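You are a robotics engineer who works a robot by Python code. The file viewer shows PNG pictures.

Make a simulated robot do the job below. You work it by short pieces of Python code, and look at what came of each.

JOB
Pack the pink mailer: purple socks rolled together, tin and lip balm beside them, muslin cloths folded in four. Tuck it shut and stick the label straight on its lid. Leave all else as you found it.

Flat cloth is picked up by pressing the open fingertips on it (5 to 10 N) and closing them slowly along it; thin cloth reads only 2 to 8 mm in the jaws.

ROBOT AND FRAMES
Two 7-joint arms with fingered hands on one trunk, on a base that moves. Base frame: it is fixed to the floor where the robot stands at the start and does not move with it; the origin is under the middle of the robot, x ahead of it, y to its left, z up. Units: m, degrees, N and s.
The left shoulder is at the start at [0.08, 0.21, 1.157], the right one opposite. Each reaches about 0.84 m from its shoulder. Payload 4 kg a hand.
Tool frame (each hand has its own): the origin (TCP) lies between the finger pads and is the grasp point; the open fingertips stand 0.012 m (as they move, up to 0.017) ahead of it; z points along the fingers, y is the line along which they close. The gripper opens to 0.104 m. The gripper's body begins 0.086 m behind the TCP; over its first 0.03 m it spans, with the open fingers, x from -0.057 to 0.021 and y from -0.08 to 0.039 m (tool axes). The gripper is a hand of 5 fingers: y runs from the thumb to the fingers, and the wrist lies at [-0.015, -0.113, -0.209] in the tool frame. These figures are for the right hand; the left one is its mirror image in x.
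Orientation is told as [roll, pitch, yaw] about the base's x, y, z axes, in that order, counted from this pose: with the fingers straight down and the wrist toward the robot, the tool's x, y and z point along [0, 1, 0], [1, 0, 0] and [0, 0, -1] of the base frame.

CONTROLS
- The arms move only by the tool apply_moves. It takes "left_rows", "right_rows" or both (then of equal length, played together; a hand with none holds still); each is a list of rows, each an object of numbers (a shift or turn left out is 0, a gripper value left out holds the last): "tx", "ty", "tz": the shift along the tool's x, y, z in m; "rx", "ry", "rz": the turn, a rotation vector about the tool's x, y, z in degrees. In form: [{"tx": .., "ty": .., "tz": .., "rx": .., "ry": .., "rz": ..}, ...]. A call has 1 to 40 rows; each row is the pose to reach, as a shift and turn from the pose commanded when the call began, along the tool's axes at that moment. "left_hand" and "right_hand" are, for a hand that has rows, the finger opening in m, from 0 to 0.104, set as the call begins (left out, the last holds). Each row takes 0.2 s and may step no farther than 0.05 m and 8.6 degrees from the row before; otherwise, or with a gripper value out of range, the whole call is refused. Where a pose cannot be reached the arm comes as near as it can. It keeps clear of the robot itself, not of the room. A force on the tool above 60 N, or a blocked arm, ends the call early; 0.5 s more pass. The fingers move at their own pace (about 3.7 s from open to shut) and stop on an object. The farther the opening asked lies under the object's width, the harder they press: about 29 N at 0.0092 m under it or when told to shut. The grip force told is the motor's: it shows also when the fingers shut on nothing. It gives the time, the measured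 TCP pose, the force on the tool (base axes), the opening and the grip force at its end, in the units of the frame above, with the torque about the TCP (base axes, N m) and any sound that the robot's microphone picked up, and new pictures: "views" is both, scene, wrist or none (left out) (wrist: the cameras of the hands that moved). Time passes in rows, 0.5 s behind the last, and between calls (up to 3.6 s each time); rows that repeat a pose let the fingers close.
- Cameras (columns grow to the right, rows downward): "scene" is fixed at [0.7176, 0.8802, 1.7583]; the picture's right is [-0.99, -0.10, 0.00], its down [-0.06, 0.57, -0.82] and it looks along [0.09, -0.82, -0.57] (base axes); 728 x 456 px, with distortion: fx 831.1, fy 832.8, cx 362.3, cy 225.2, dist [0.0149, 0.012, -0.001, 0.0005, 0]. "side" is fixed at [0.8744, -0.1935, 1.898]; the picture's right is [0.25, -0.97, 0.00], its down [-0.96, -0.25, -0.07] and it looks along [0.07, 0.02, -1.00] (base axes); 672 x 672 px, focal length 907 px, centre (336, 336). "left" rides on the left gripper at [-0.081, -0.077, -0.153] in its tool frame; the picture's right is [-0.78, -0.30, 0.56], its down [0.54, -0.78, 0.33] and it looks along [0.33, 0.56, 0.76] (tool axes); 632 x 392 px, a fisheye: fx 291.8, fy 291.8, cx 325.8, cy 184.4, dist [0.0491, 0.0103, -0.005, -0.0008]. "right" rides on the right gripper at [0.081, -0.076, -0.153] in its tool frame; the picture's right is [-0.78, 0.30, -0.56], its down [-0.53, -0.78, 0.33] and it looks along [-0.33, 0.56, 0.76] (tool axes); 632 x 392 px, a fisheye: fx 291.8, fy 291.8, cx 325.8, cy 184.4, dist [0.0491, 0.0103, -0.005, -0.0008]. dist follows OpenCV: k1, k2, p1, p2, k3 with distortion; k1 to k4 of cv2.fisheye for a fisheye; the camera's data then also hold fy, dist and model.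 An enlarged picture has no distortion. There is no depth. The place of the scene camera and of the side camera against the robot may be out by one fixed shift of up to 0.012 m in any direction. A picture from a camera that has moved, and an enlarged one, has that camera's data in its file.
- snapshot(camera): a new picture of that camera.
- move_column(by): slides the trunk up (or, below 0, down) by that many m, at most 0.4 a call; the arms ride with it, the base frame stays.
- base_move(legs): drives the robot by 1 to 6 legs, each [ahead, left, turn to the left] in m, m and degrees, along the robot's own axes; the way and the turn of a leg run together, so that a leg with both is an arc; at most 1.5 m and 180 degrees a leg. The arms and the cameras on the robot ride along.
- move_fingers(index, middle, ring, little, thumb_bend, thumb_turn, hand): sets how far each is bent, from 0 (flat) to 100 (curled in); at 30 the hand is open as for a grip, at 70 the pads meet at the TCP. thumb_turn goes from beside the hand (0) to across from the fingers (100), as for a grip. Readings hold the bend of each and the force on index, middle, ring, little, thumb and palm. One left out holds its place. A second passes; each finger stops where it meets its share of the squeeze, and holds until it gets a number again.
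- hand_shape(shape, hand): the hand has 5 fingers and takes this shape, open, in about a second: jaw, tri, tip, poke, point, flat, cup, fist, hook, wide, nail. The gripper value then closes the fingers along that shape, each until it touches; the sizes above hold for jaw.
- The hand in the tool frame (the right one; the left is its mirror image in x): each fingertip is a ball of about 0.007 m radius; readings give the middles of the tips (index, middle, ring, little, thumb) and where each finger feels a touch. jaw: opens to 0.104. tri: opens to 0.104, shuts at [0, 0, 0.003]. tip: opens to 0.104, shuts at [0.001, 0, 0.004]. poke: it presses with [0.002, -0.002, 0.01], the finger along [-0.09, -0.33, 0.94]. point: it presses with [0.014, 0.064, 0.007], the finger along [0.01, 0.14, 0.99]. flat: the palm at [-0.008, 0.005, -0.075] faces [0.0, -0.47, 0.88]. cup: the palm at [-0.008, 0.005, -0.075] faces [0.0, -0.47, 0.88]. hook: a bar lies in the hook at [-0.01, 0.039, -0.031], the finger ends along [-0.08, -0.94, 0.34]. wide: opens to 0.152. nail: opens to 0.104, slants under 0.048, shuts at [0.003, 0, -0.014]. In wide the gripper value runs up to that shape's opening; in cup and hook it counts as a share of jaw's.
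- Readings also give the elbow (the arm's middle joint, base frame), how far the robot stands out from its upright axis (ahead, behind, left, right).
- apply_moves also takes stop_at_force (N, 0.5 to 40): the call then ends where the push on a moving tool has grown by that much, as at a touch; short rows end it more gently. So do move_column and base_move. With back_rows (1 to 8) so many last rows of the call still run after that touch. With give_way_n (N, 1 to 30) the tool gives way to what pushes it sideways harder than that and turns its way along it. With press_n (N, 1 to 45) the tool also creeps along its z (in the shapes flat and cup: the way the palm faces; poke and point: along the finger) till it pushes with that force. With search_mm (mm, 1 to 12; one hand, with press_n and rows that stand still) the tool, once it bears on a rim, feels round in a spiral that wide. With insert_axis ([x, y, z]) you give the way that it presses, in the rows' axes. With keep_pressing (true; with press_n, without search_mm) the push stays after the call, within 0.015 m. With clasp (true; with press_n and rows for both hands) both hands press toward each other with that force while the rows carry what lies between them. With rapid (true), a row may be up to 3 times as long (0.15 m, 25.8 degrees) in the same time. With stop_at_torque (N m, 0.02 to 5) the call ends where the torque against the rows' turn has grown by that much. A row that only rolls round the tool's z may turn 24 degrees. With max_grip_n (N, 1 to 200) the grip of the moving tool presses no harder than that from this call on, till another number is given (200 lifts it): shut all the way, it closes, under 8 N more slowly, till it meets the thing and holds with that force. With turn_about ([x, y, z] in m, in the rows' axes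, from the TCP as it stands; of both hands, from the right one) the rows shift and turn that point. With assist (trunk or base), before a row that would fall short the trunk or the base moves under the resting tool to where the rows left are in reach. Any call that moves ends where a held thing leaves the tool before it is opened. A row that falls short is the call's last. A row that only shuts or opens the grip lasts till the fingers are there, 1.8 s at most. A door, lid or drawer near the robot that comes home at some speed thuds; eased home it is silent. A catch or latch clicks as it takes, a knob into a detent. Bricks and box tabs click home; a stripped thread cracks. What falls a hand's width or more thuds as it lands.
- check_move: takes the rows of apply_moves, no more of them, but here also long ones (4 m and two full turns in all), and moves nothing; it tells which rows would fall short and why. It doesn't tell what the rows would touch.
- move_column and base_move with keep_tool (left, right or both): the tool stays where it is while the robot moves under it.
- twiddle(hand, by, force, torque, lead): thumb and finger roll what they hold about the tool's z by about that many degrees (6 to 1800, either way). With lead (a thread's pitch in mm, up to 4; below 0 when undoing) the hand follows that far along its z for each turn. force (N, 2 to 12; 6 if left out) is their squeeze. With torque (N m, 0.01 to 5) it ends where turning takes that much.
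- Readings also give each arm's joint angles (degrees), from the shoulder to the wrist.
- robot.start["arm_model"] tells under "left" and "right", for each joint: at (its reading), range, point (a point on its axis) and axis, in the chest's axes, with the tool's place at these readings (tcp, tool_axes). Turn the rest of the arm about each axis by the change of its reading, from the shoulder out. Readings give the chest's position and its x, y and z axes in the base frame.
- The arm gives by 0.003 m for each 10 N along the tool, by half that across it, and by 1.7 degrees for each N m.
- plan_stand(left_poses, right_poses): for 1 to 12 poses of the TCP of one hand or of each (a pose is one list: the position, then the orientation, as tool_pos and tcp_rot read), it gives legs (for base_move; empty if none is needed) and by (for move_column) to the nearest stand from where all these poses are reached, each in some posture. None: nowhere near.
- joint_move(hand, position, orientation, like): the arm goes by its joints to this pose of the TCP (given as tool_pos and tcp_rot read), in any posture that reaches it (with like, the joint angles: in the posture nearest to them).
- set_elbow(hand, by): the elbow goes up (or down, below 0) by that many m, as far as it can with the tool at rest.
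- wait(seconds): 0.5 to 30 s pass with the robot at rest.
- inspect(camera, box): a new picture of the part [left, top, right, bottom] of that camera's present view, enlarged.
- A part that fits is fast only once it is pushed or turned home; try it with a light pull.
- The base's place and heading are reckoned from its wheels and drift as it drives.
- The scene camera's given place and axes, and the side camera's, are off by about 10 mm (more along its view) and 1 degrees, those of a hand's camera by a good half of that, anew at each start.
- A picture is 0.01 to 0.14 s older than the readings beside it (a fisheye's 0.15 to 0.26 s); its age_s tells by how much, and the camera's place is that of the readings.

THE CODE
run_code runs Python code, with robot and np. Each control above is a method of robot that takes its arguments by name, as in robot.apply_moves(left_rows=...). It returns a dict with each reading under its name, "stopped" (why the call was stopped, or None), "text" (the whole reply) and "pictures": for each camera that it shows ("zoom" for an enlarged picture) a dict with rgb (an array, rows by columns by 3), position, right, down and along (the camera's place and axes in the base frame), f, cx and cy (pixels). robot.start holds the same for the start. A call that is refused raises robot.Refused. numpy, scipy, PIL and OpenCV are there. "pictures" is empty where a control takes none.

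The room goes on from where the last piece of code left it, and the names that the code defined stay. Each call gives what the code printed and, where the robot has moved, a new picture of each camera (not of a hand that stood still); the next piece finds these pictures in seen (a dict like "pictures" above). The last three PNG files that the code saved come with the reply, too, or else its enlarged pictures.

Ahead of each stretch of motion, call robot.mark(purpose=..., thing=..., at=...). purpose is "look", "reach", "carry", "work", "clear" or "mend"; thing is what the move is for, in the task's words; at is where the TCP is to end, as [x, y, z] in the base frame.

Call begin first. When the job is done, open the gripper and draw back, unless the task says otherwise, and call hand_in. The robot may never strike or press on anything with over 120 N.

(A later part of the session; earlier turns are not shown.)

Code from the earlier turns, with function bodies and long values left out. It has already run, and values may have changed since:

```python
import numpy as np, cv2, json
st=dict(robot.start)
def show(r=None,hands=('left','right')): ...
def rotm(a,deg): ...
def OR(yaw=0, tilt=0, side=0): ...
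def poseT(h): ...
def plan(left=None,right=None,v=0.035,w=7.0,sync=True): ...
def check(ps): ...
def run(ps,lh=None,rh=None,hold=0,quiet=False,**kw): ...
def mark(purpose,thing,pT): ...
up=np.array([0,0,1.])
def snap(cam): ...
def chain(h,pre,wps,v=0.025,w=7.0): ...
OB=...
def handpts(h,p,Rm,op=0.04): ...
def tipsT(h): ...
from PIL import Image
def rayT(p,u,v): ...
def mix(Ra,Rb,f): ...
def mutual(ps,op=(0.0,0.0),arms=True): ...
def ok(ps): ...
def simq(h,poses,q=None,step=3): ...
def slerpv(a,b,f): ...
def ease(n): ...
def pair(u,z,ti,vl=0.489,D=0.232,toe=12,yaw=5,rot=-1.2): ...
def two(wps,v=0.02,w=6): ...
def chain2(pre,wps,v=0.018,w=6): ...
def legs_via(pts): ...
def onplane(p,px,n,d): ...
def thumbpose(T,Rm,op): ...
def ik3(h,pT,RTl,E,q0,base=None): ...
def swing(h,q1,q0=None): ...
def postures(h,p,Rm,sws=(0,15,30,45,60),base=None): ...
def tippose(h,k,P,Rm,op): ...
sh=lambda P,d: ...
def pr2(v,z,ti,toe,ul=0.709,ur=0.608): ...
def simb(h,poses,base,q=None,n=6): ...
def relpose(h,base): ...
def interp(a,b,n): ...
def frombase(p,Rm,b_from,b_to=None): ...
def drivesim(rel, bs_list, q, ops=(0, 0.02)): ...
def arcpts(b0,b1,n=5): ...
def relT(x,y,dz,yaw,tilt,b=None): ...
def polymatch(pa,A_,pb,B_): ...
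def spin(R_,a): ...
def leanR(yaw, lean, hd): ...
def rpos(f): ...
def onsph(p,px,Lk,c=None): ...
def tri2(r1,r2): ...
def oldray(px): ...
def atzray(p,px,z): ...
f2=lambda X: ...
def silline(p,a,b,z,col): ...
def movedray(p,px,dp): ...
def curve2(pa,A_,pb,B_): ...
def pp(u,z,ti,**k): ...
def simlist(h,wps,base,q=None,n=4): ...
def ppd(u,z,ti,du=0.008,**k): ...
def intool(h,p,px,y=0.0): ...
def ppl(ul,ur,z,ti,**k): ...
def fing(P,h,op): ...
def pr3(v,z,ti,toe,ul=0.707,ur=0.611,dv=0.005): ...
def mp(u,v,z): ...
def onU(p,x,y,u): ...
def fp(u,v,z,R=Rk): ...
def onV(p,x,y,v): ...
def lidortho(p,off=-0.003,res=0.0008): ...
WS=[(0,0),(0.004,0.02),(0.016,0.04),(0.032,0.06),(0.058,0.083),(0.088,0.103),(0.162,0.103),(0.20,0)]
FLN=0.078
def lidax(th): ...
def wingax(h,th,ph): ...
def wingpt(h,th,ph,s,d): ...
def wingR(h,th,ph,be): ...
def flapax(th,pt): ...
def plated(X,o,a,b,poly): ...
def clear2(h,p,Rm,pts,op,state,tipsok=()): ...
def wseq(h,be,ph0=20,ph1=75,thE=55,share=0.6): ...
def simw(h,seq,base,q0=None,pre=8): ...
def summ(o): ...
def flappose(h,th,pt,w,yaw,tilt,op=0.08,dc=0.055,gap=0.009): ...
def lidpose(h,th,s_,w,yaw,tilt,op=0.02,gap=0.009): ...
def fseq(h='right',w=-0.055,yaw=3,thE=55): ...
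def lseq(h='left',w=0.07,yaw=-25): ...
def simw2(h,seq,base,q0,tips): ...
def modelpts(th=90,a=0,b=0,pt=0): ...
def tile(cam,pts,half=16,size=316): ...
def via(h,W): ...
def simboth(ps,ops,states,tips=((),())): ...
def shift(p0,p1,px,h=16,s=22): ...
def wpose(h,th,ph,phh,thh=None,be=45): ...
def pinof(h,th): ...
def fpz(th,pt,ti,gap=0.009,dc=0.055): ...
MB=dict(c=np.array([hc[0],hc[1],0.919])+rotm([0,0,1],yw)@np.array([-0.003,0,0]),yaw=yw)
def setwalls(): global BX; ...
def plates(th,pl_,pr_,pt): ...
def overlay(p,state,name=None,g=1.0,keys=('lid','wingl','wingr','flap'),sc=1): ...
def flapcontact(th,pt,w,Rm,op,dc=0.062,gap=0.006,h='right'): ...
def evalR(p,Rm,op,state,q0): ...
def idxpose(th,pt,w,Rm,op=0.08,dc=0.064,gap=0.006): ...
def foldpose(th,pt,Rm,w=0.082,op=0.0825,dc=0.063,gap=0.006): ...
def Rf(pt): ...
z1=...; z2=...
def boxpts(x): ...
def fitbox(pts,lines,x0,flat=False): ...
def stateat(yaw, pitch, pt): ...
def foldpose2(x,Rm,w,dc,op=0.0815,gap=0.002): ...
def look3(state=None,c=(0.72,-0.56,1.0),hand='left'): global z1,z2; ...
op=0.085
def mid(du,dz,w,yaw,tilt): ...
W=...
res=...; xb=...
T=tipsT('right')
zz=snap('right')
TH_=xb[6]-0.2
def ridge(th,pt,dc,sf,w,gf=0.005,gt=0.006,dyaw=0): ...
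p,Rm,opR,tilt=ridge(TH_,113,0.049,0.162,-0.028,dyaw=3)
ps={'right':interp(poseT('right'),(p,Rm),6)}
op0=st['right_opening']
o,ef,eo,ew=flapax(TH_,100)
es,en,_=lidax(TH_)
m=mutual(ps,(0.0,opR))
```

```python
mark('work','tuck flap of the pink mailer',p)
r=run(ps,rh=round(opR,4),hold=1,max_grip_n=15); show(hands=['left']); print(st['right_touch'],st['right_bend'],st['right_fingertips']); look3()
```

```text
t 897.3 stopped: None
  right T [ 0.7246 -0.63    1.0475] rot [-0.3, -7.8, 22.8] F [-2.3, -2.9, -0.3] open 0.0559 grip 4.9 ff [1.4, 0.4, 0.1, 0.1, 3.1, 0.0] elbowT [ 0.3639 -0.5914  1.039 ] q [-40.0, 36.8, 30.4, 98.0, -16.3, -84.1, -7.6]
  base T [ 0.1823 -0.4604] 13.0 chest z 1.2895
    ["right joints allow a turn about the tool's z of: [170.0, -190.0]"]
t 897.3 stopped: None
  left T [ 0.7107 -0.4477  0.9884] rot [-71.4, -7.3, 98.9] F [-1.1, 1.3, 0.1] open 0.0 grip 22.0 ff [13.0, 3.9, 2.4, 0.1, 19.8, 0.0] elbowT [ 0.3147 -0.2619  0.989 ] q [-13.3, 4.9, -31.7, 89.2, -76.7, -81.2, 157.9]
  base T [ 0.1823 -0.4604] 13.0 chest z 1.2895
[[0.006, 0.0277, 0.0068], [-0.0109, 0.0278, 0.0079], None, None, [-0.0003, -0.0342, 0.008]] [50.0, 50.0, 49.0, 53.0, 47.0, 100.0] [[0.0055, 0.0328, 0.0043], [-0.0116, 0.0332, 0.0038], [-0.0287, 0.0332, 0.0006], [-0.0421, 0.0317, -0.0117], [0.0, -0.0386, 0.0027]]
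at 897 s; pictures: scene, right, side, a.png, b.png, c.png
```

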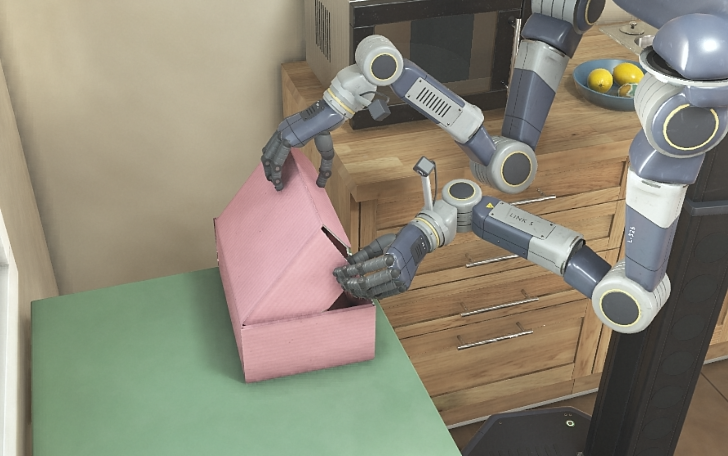

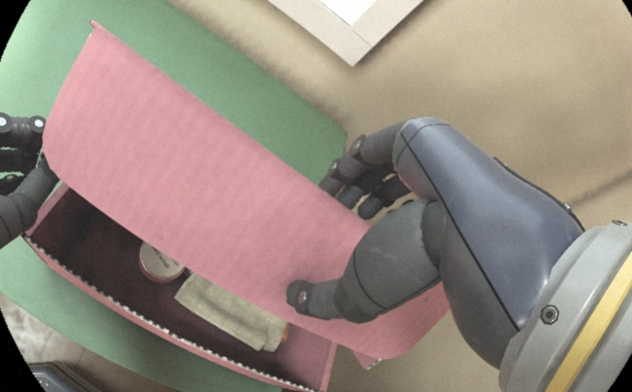

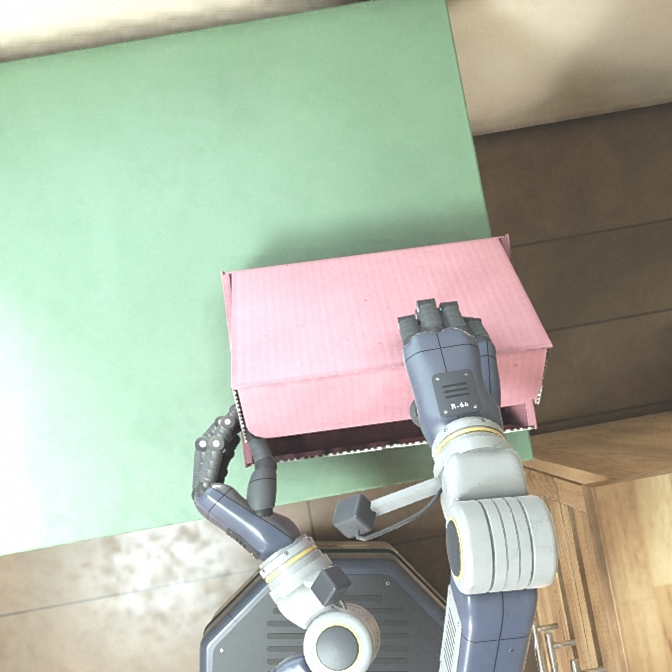

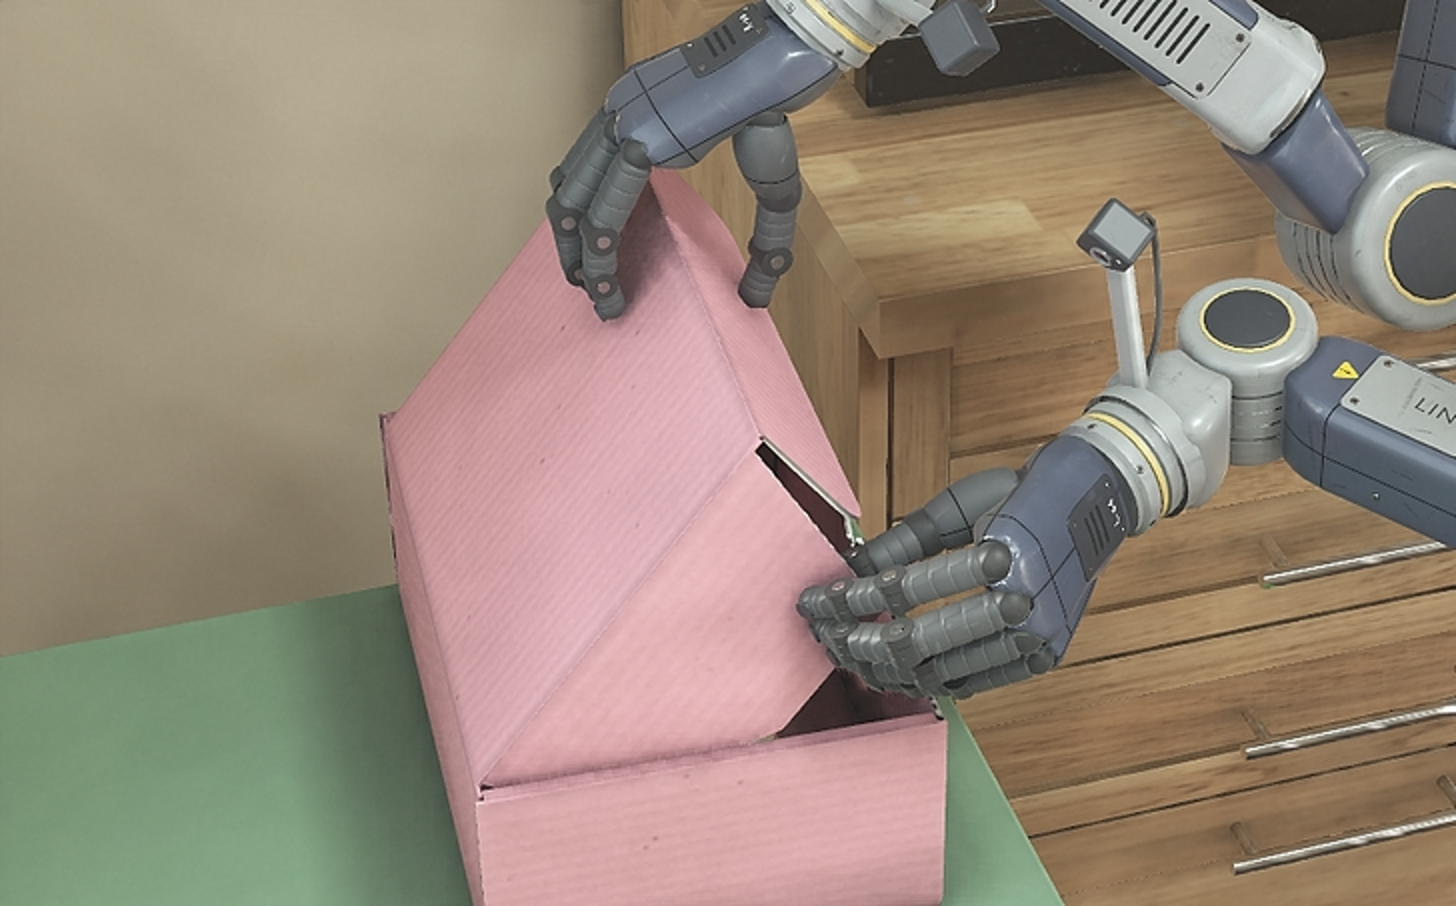

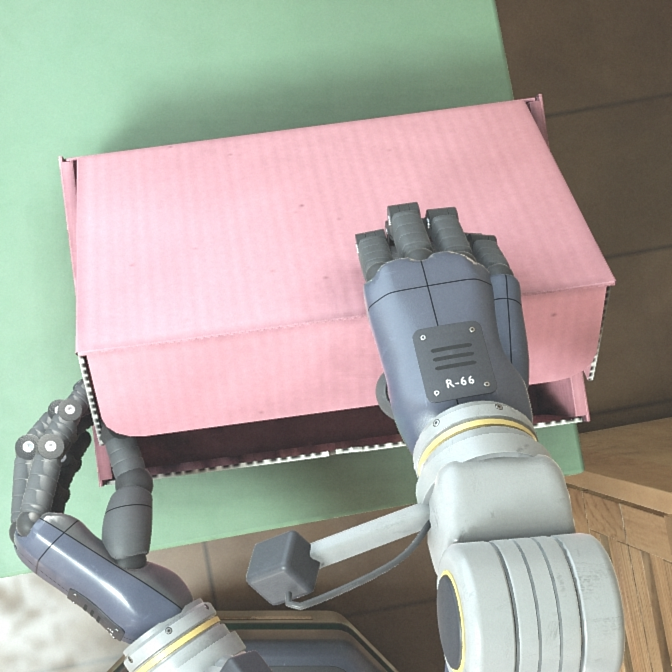

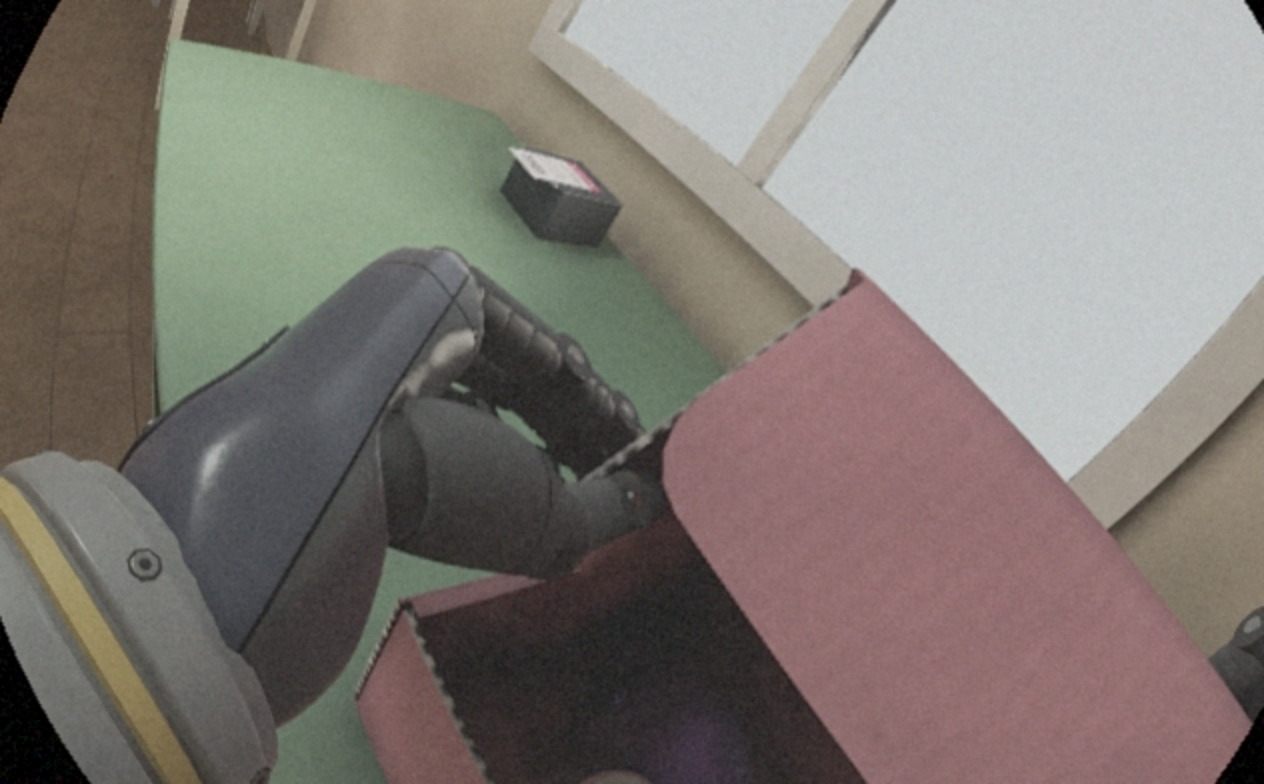

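```python
look3()
xb,res=fitbox([(z1,'CL',(757,441),2),(z1,'BR',(380,414),2),(z1,'BL',(476,800),2),(z1,'FL',(946,723),2),(z2,'BL',(59,157),1),(z2,'BR',(541,95),1),(z2,'CR',(615,283),1),(z2,'CL',(77,352),1),(z2,'FR',(590,420),1),(z2,'FL',(99,485),1)],
   [(z1,('cl','TL'),(830,497),2),(z1,('TL','TR'),(835,455),2),(z2,('TL','TR'),(150,436),1),(z2,('TL','TR'),(370,408),1),(z2,('TL','TR'),(555,382),1)],np.r_[0.85,-0.61,0.919,-4,0,0,51,100])
print(xb.round(4),res.round(1)); P,(o,es,en,ew,ef,eo)=boxpts(xb)
T=tipsT('right'); print('flap',np.c_[(T-o)@ef,(T-o)@eo,(T-o)@ew].round(4)); print('lid',np.c_[(T-xb[:3])@es,-(T-xb[:3])@en].round(4))
r=robot.snapshot(camera='right'); print({k:v for k,v in r.items() if k.startswith('right_')} , r['text'][:300])
```

```text
[  0.8567  -0.6091   0.9183  -3.5365   0.       0.222   51.4855 100.935 ] [ 0.7 -0.5  0.4 -0.9  0.3  1.4 -1.3 -1.3  0.4 -0.1  0.9  0.3 -0.9 -0.2
 -0.4  0.8 -0.8 -0.3  0.4 -0.6  0.9 -1.   0.3  1.2 -0.4 -1.4]
flap [[ 0.0044 -0.0448 -0.0217]
 [ 0.0032 -0.0452 -0.0387]
 [ 0.0005 -0.0432 -0.0558]
 [-0.007  -0.0333 -0.0692]
 [ 0.0564  0.0036 -0.0301]]
lid [[ 0.1621  0.0042]
 [ 0.1621  0.0054]
 [ 0.1645  0.0077]
 [ 0.1756  0.0132]
 [ 0.1999 -0.0561]]
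{} taken
at 897 s; pictures: a.png, b.png, c.png
```

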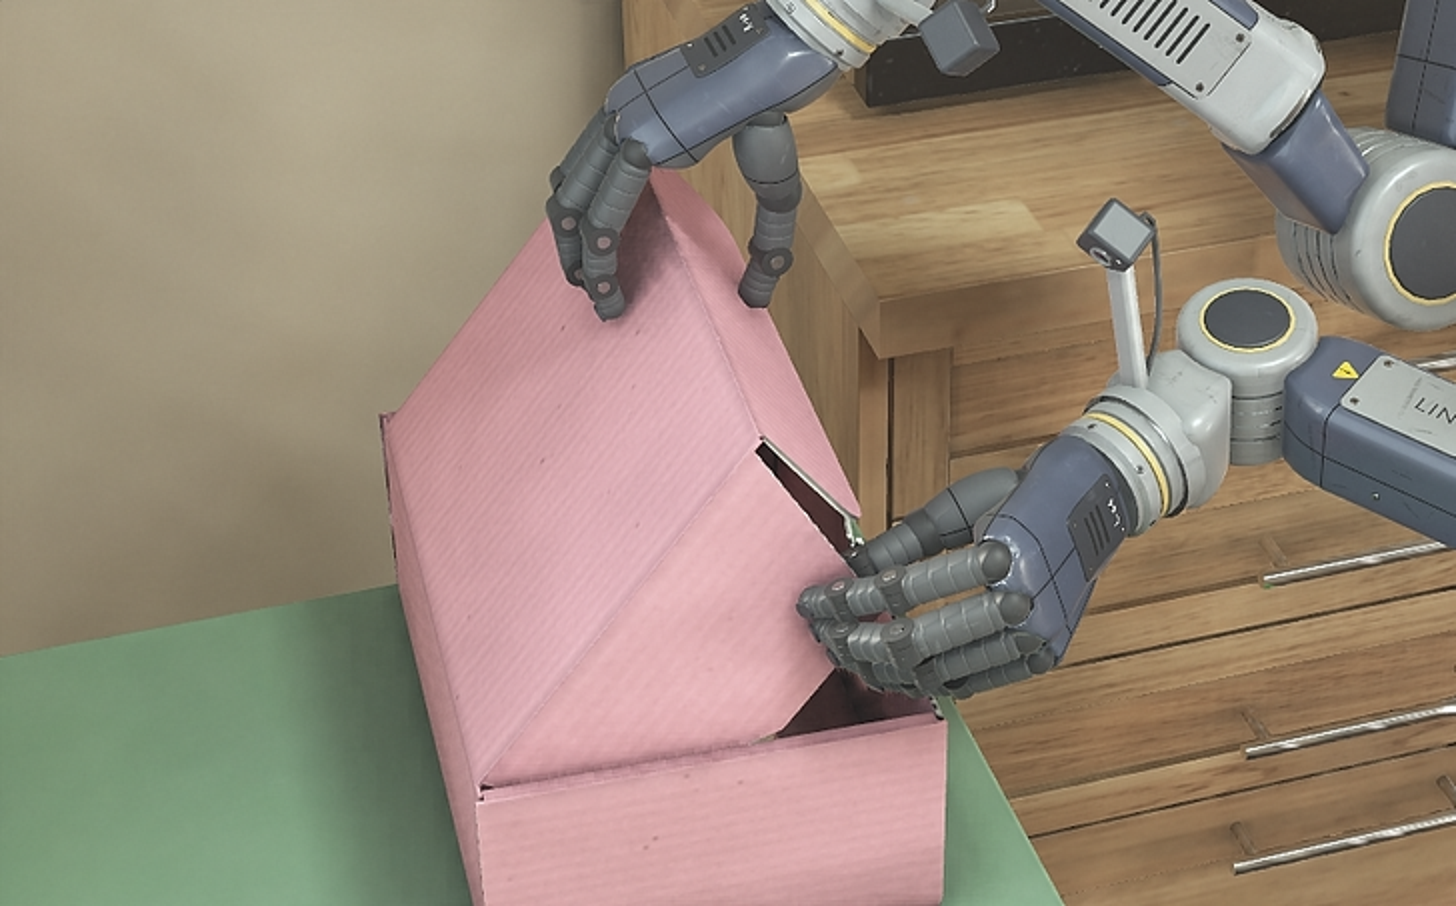

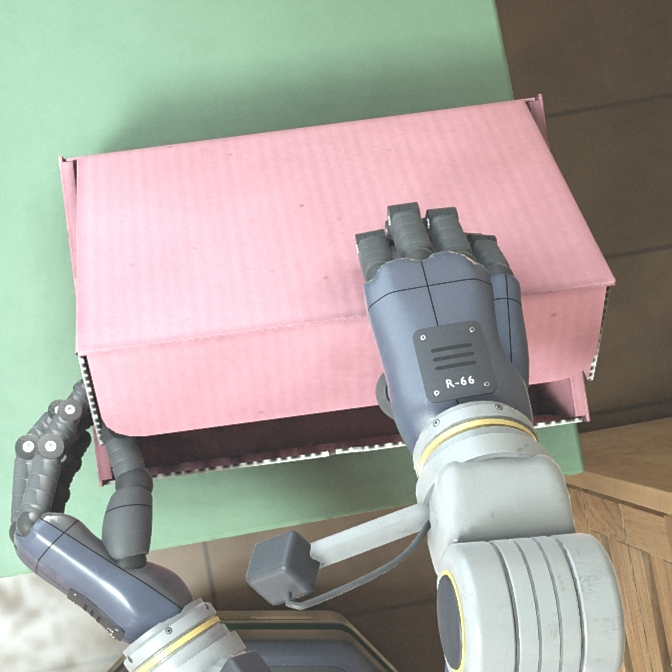

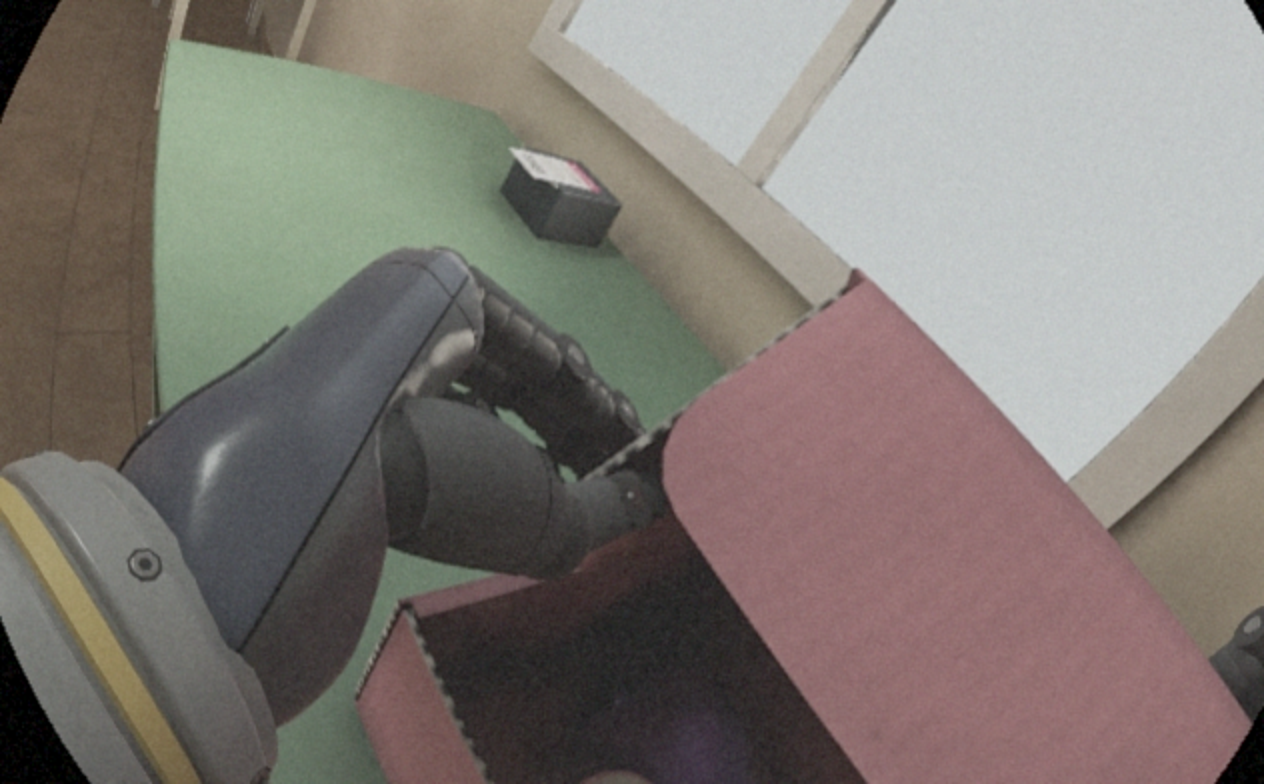

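```python
MB['c']=np.r_[xb[:2],0.919]; MB['yaw']=xb[3]; TH_=xb[6]-0.2; setwalls()
p0,R0r=poseT('right'); Fm=tipsT('right')[:2].mean(0); es,en,ew=lidax(TH_)
def turnabout(pose,c,axis,deg):
    Q=rotm(axis,deg); return c+Q@(pose[0]-c),Q@pose[1]
seqp=[]
for f in ease(5):
    p_,R_=turnabout((p0,R0r),Fm,ew,-8*f); seqp.append((p_+R_[:,1]*0.003*f,R_))
ps={'right':seqp}; print(seqp[-1][0],np.degrees(np.arcsin(seqp[-1][1][2,1])))
m=mutual(ps,(0.0,0.05)); print(min(m))
if ok(ps) and min(m)[0]>0.014:
    mark('work','tuck flap of the pink mailer',seqp[-1][0])
    r=run(ps,rh=0.040,hold=1,max_grip_n=15); show(hands=['left']); print(st['right_touch'],st['right_bend'],st['right_fingertips']); look3()
```

```text
[ 0.7279 -0.6301  1.0437] 15.793272253059344
(0.025, 44, 27)
t 899.0 stopped: None
  right T [ 0.7281 -0.6299  1.0448] rot [-0.5, -15.8, 22.7] F [-1.1, 0.8, 3.3] open 0.0468 grip 5.0 ff [2.3, 1.2, 0.0, 0.0, 3.6, 0.1] elbowT [ 0.3339 -0.6022  1.021 ] q [-41.9, 29.9, 30.8, 102.0, -13.7, -74.2, -5.5]
  base T [ 0.1823 -0.4604] 13.0 chest z 1.2895
    ["right joints allow a turn about the tool's z of: [180.0, -200.0]"]
t 899.0 stopped: None
  left T [ 0.7105 -0.447   0.9878] rot [-71.4, -7.0, 99.0] F [-2.1, 1.4, -2.9] open 0.0 grip 21.9 ff [15.4, 2.9, 2.5, 0.0, 20.4, 0.1] elbowT [ 0.3147 -0.2619  0.989 ] q [-13.3, 4.9, -31.7, 89.2, -76.5, -81.3, 158.0]
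  base T [ 0.1823 -0.4604] 13.0 chest z 1.2895
[[0.0063, 0.0253, 0.0062], [-0.0117, 0.024, 0.0064], None, None, [-0.0014, -0.0294, 0.0068]] [53.0, 53.0, 52.0, 56.0, 51.0, 100.0] [[0.0063, 0.0288, 0.0036], [-0.0114, 0.0292, 0.0039], [-0.0276, 0.0314, -0.0002], [-0.0412, 0.0267, -0.012], [-0.0006, -0.0326, 0.003]]
at 899 s; pictures: scene, right, side, a.png, b.png, c.png
```

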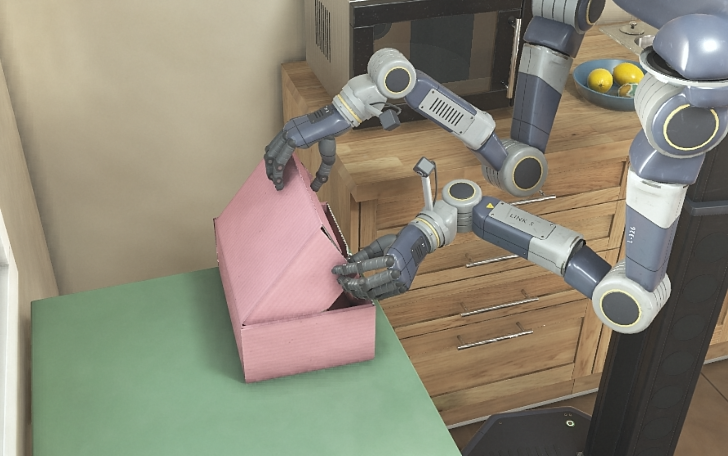

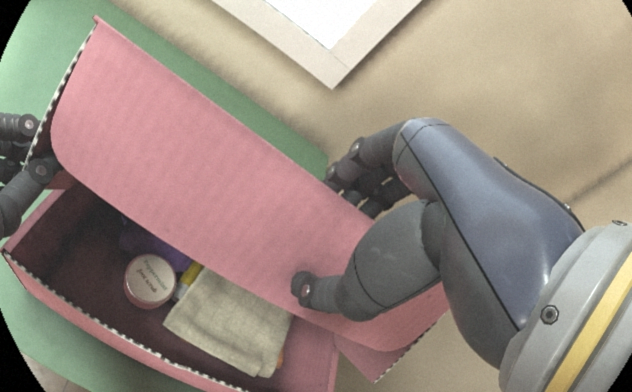

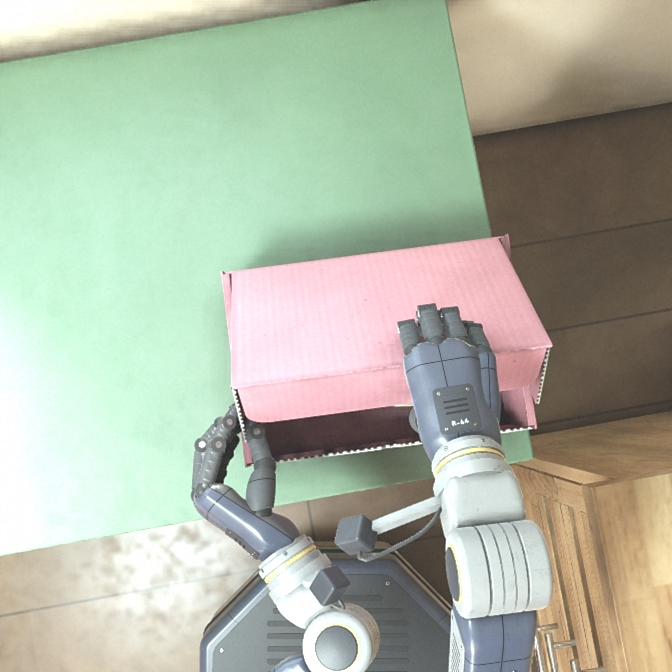

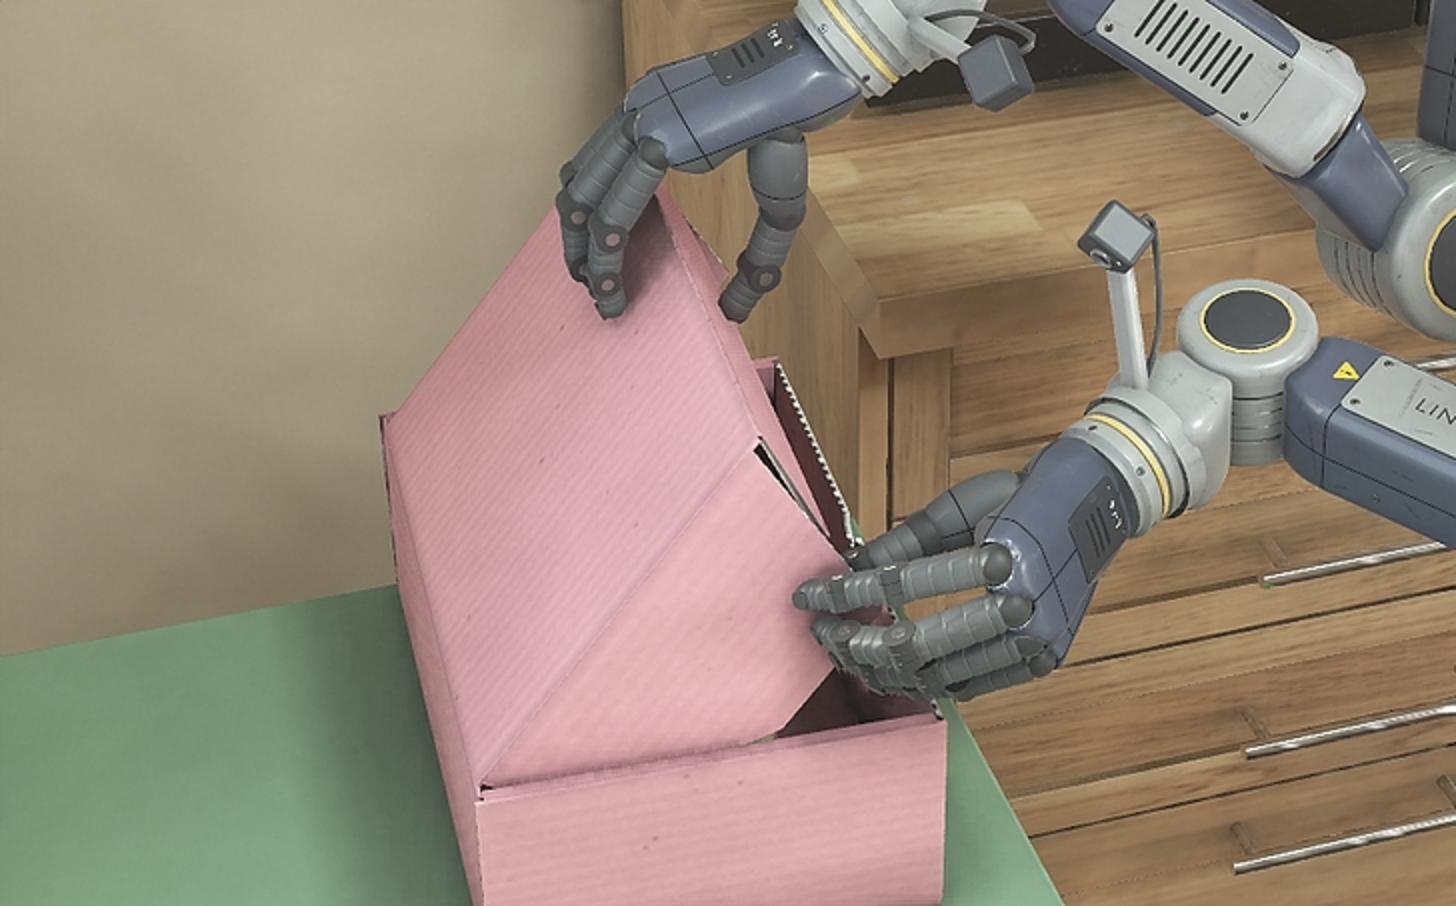

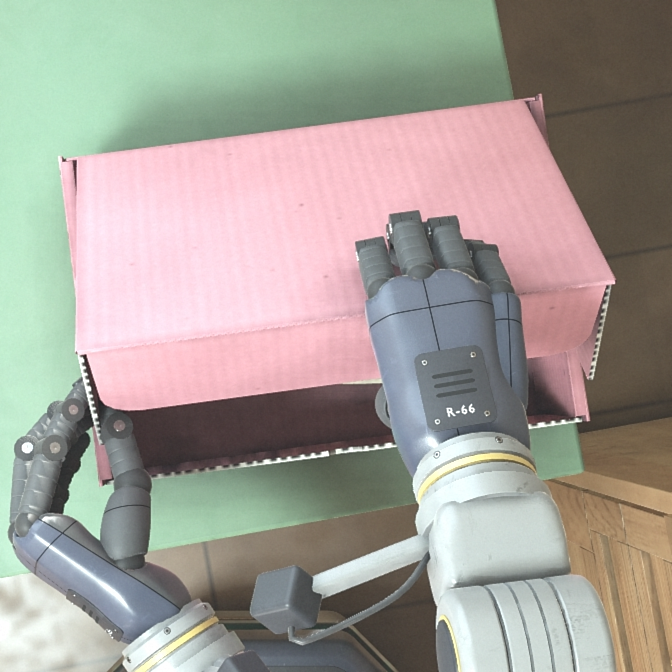

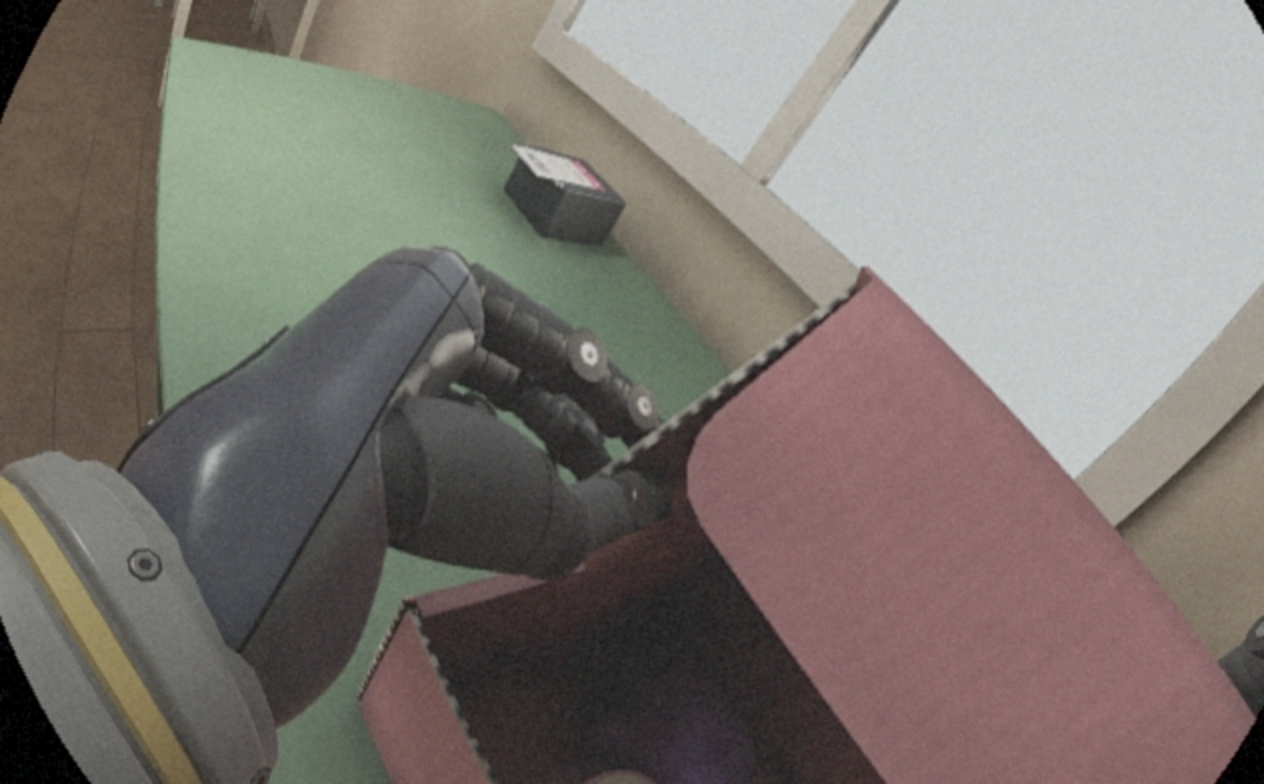

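```python
xb,res=fitbox([(z1,'CL',(756,441),2),(z1,'BR',(379,415),2),(z1,'BL',(476,800),2),(z1,'FL',(946,723),2),(z1,'FR',(778,358),2),(z2,'BL',(59,157),1),(z2,'BR',(541,95),1),(z2,'CR',(615,282),1),(z2,'CL',(77,350),1),(z2,'FR',(590,420),1),(z2,'FL',(99,485),1)],
   [(z1,('cl','TL'),(810,510),2),(z2,('TL','TR'),(140,409),1),(z2,('TL','TR'),(350,382),1),(z2,('TL','TR'),(550,355),1)],np.r_[0.85,-0.61,0.919,-4,0,0,51,110],flat=False)
print(xb.round(4),res.round(1)); P,(o,es,en,ew,ef,eo)=boxpts(xb)
T=tipsT('right'); print('flap',np.c_[(T-o)@ef,(T-o)@eo,(T-o)@ew].round(4)); print('lid',np.c_[(T-xb[:3])@es,-(T-xb[:3])@en].round(4))
MB['c']=np.r_[xb[:2],0.919]; MB['yaw']=xb[3]; TH_=xb[6]-0.2; setwalls(); PT=xb[7]
def tipinfo(th,pt):
    o,ef,eo,ew=flapax(th,pt); eu=np.cross(ew,up); t=o+ef*FLN; return -(t-MB['c'])@eu,t[2]
for th in (30,25,22,20,18,16,12,6,0): print(th,np.round(tipinfo(th,PT),4))
print(poseT('left')[1].round(2), {k:v for k,v in OB.items()})
```

```text
[  0.8566  -0.609    0.9181  -3.5417  -0.       0.3108  51.8153 114.3717] [ 0.2 -1.3  1.1 -1.   0.4  1.3 -1.2 -1.3 -0.9 -1.   0.2 -0.   0.6  0.6
 -0.7 -0.9 -0.5  1.1 -1.1 -0.1  0.2 -0.5 -0.8 -0.2  0.3 -0.5 -1.7]
flap [[ 0.0144 -0.0408 -0.0207]
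 [ 0.0139 -0.0417 -0.0384]
 [ 0.0089 -0.0409 -0.0545]
 [ 0.0031 -0.0298 -0.0682]
 [ 0.0558  0.0042 -0.03  ]]
lid [[ 0.1639  0.0037]
 [ 0.1633  0.0046]
 [ 0.166   0.0088]
 [ 0.1786  0.0094]
 [ 0.1878 -0.0526]]
30 [0.1869 0.9449]
25 [0.1885 0.9285]
22 [0.1887 0.9186]
20 [0.1886 0.912 ]
18 [0.1882 0.9054]
16 [0.1876 0.8989]
12 [0.1858 0.8858]
6 [0.1813 0.8666]
0 [0.1748 0.848 ]
[[-0.28  0.26  0.93]
 [ 0.19  0.96 -0.21]
 [-0.94  0.12 -0.32]] {'table': ((0.595, -0.775, 0.7), (1.22, 0.47, 0.8)), 'counter': ((-1, -1.4, 0), (0.568, -0.785, 0.915)), 'micro': ((0, -1.4, 0.9), (0.52, -0.97, 1.25)), 'wall': ((1.205, -2, 0), (2, 2, 3)), 'sill': ((1.15, -2, 0.98), (2, 2, 3)), 'disp': ((1.04, 0.0, 0.8), (1.17, 0.125, 0.87))}
at 899 s; pictures: none, as the robot has not moved
```

```python
es,en,ew=lidax(TH_); eu=np.cross(ew,up); HC=MB['c']+[-0.002,0,-0.003]
pl0,Rl0=poseT('left'); pr0=poseT('right'); Fm0=tipsT('right')[:2].mean(0)
def lower(th,dt=0,pr0=pr0,Fm0=Fm0,th0=TH_):
    ps_=turnabout(pr0,HC,ew,th-th0); F=HC+rotm(ew,th-th0)@(Fm0-HC); return turnabout(ps_,F,ew,-dt)
Lw=[(pl0-eu*0.035+ew*0.004,Rl0),(pl0-eu*0.065+ew*0.035+[0,0,0.003],Rl0),(pl0-eu*0.075+ew*0.13+[0,0,0.02],rotm(up,12)@Rl0)]
Lp=chain('left',[(pl0,Rl0),(pl0,Rl0),(pl0-eu*0.008,Rl0)],Lw,v=0.022,w=6)
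nr=10; n0=5
ths=[TH_]*n0+[TH_+(26.5-TH_)*f for f in ease(nr)]
Rp=[lower(t,-2*(TH_-t)/(TH_-26.5)) for t in ths]
Lp=Lp+[Lp[-1]]*(len(Rp)-len(Lp)); ps={'left':Lp,'right':Rp}; print(len(Lp),len(Rp),Lp[-1][0])
states=[(t,86,86,PT) for t in ths]
print([clear2('left',p,Rm,None,min(0.03,0.007+0.0056*(i+1)),states[i]) for i,(p,Rm) in enumerate(Lp)])
simboth(ps,(0.03,0.047),states,tips=(('wingl',),('lid','flap'))); m=mutual(ps,(0.03,0.047)); print(min(m),ok(ps))
print(min(simq('right',[lower(t,-3) for t in np.arange(26,17,-1.)])) if False else '')
```

```text
15 15 [ 0.6436 -0.3126  1.0078]
[(0.001, 'wingl', 4), (0.004, 'wingl', 4), (0.007, 'wingl', 4), (0.009, 'wingl', 4), (0.011, 'wingl', 4), (0.022, 'wingl', 4), (0.036, 'wingl', 4), (0.051, 'wingl', 4), (0.068, 'wingl', 4), (0.086, 'wingl', 4), (0.104, 'wingl', 4), (0.113, 'wingl', 4), (0.113, 'wingl', 4), (0.113, 'lid', 4), (0.112, 'lid', 4)]
left min clear ((0.017, 'flap', 4), 2) margin 13 q6 -83 -79 end q [ -9. -16. -23. 109. -85. -79. 157.]
right min clear ((0.017, 'lid', 5), 0) margin 38 q6 -73 -29 end q [-51.  -5.  27. 106. -29. -30.  30.]
(0.026, 44, 27) True
at 899 s; pictures: scene, side
```

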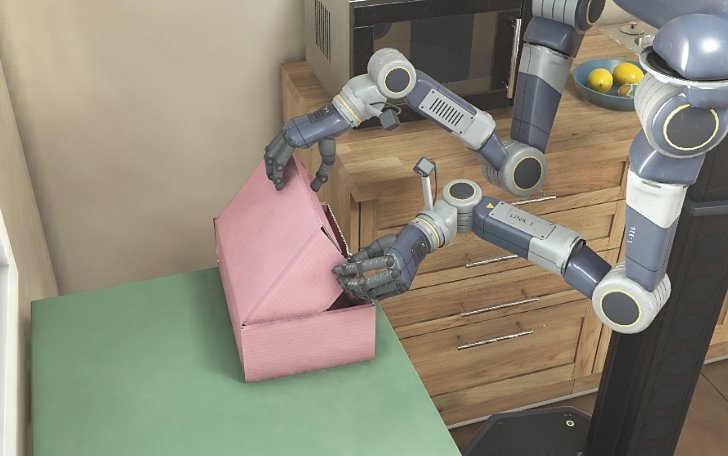

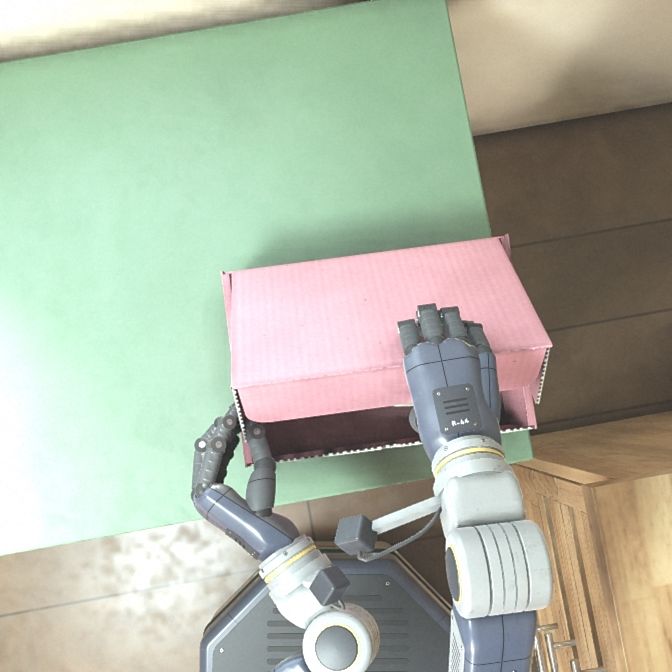

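```python
full={'right':Rp+[lower(t,-2-(26.5-t)*0.4) for t in np.arange(25,17.9,-1.)]}
simboth(full,(0.03,0.047),states+[(t,86,86,PT-2) for t in np.arange(25,17.9,-1.)],tips=((),('lid','flap')))
print(check(full).split('\n')[0])
if ok(ps) and min(m)[0]>0.014:
    mark('work','lid of the pink mailer',Rp[-1][0])
    r=run(ps,lh=0.03); print(st['right_touch'],st['right_bend'],st['right_fingertips']); look3(c=(0.72,-0.58,0.95))
```

```text
right min clear ((0.004, 'wallF', 4), 22) margin 38 q6 -73 -20 end q [-46. -10.  20. 102. -55. -21.  58.]
every row is in reach
t 903.3 stopped: None
  left T [ 0.6438 -0.3126  1.0077] rot [-71.3, -7.0, 111.0] F [-2.3, 1.7, -2.4] open 0.0308 grip 0.0 ff [0.1, 0.1, 0.0, 0.0, 0.0, 0.1] elbowT [ 0.2084 -0.2255  1.007 ] q [-8.9, -16.6, -22.7, 109.1, -84.9, -78.8, 157.0]
  right T [ 0.6848 -0.6276  0.9801] rot [-1.4, -39.3, 23.2] F [1.4, 0.5, 4.5] open 0.044 grip 4.8 ff [2.8, 1.9, 0.0, 0.1, 3.0, 0.0] elbowT [ 0.1822 -0.7043  0.993 ] q [-51.5, -5.7, 27.4, 106.3, -30.2, -29.4, 32.1]
  base T [ 0.1823 -0.4604] 12.9 chest z 1.2895
    ["left joints allow a turn about the tool's z of: [260.0, -50.0]", "right joints allow a turn about the tool's z of: [290.0, 0.0]"]
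[[0.0074, 0.0245, 0.0055], [-0.0102, 0.0229, 0.0058], None, None, [-0.0005, -0.0278, 0.0072]] [53.0, 54.0, 54.0, 58.0, 52.0, 100.0] [[0.0063, 0.0288, 0.0036], [-0.0116, 0.0277, 0.0044], [-0.0271, 0.0285, 0.0002], [-0.0428, 0.0259, -0.0119], [0.0002, -0.0329, 0.0031]]
at 903 s; pictures: scene, right, left, side, a.png, b.png, c.png
```

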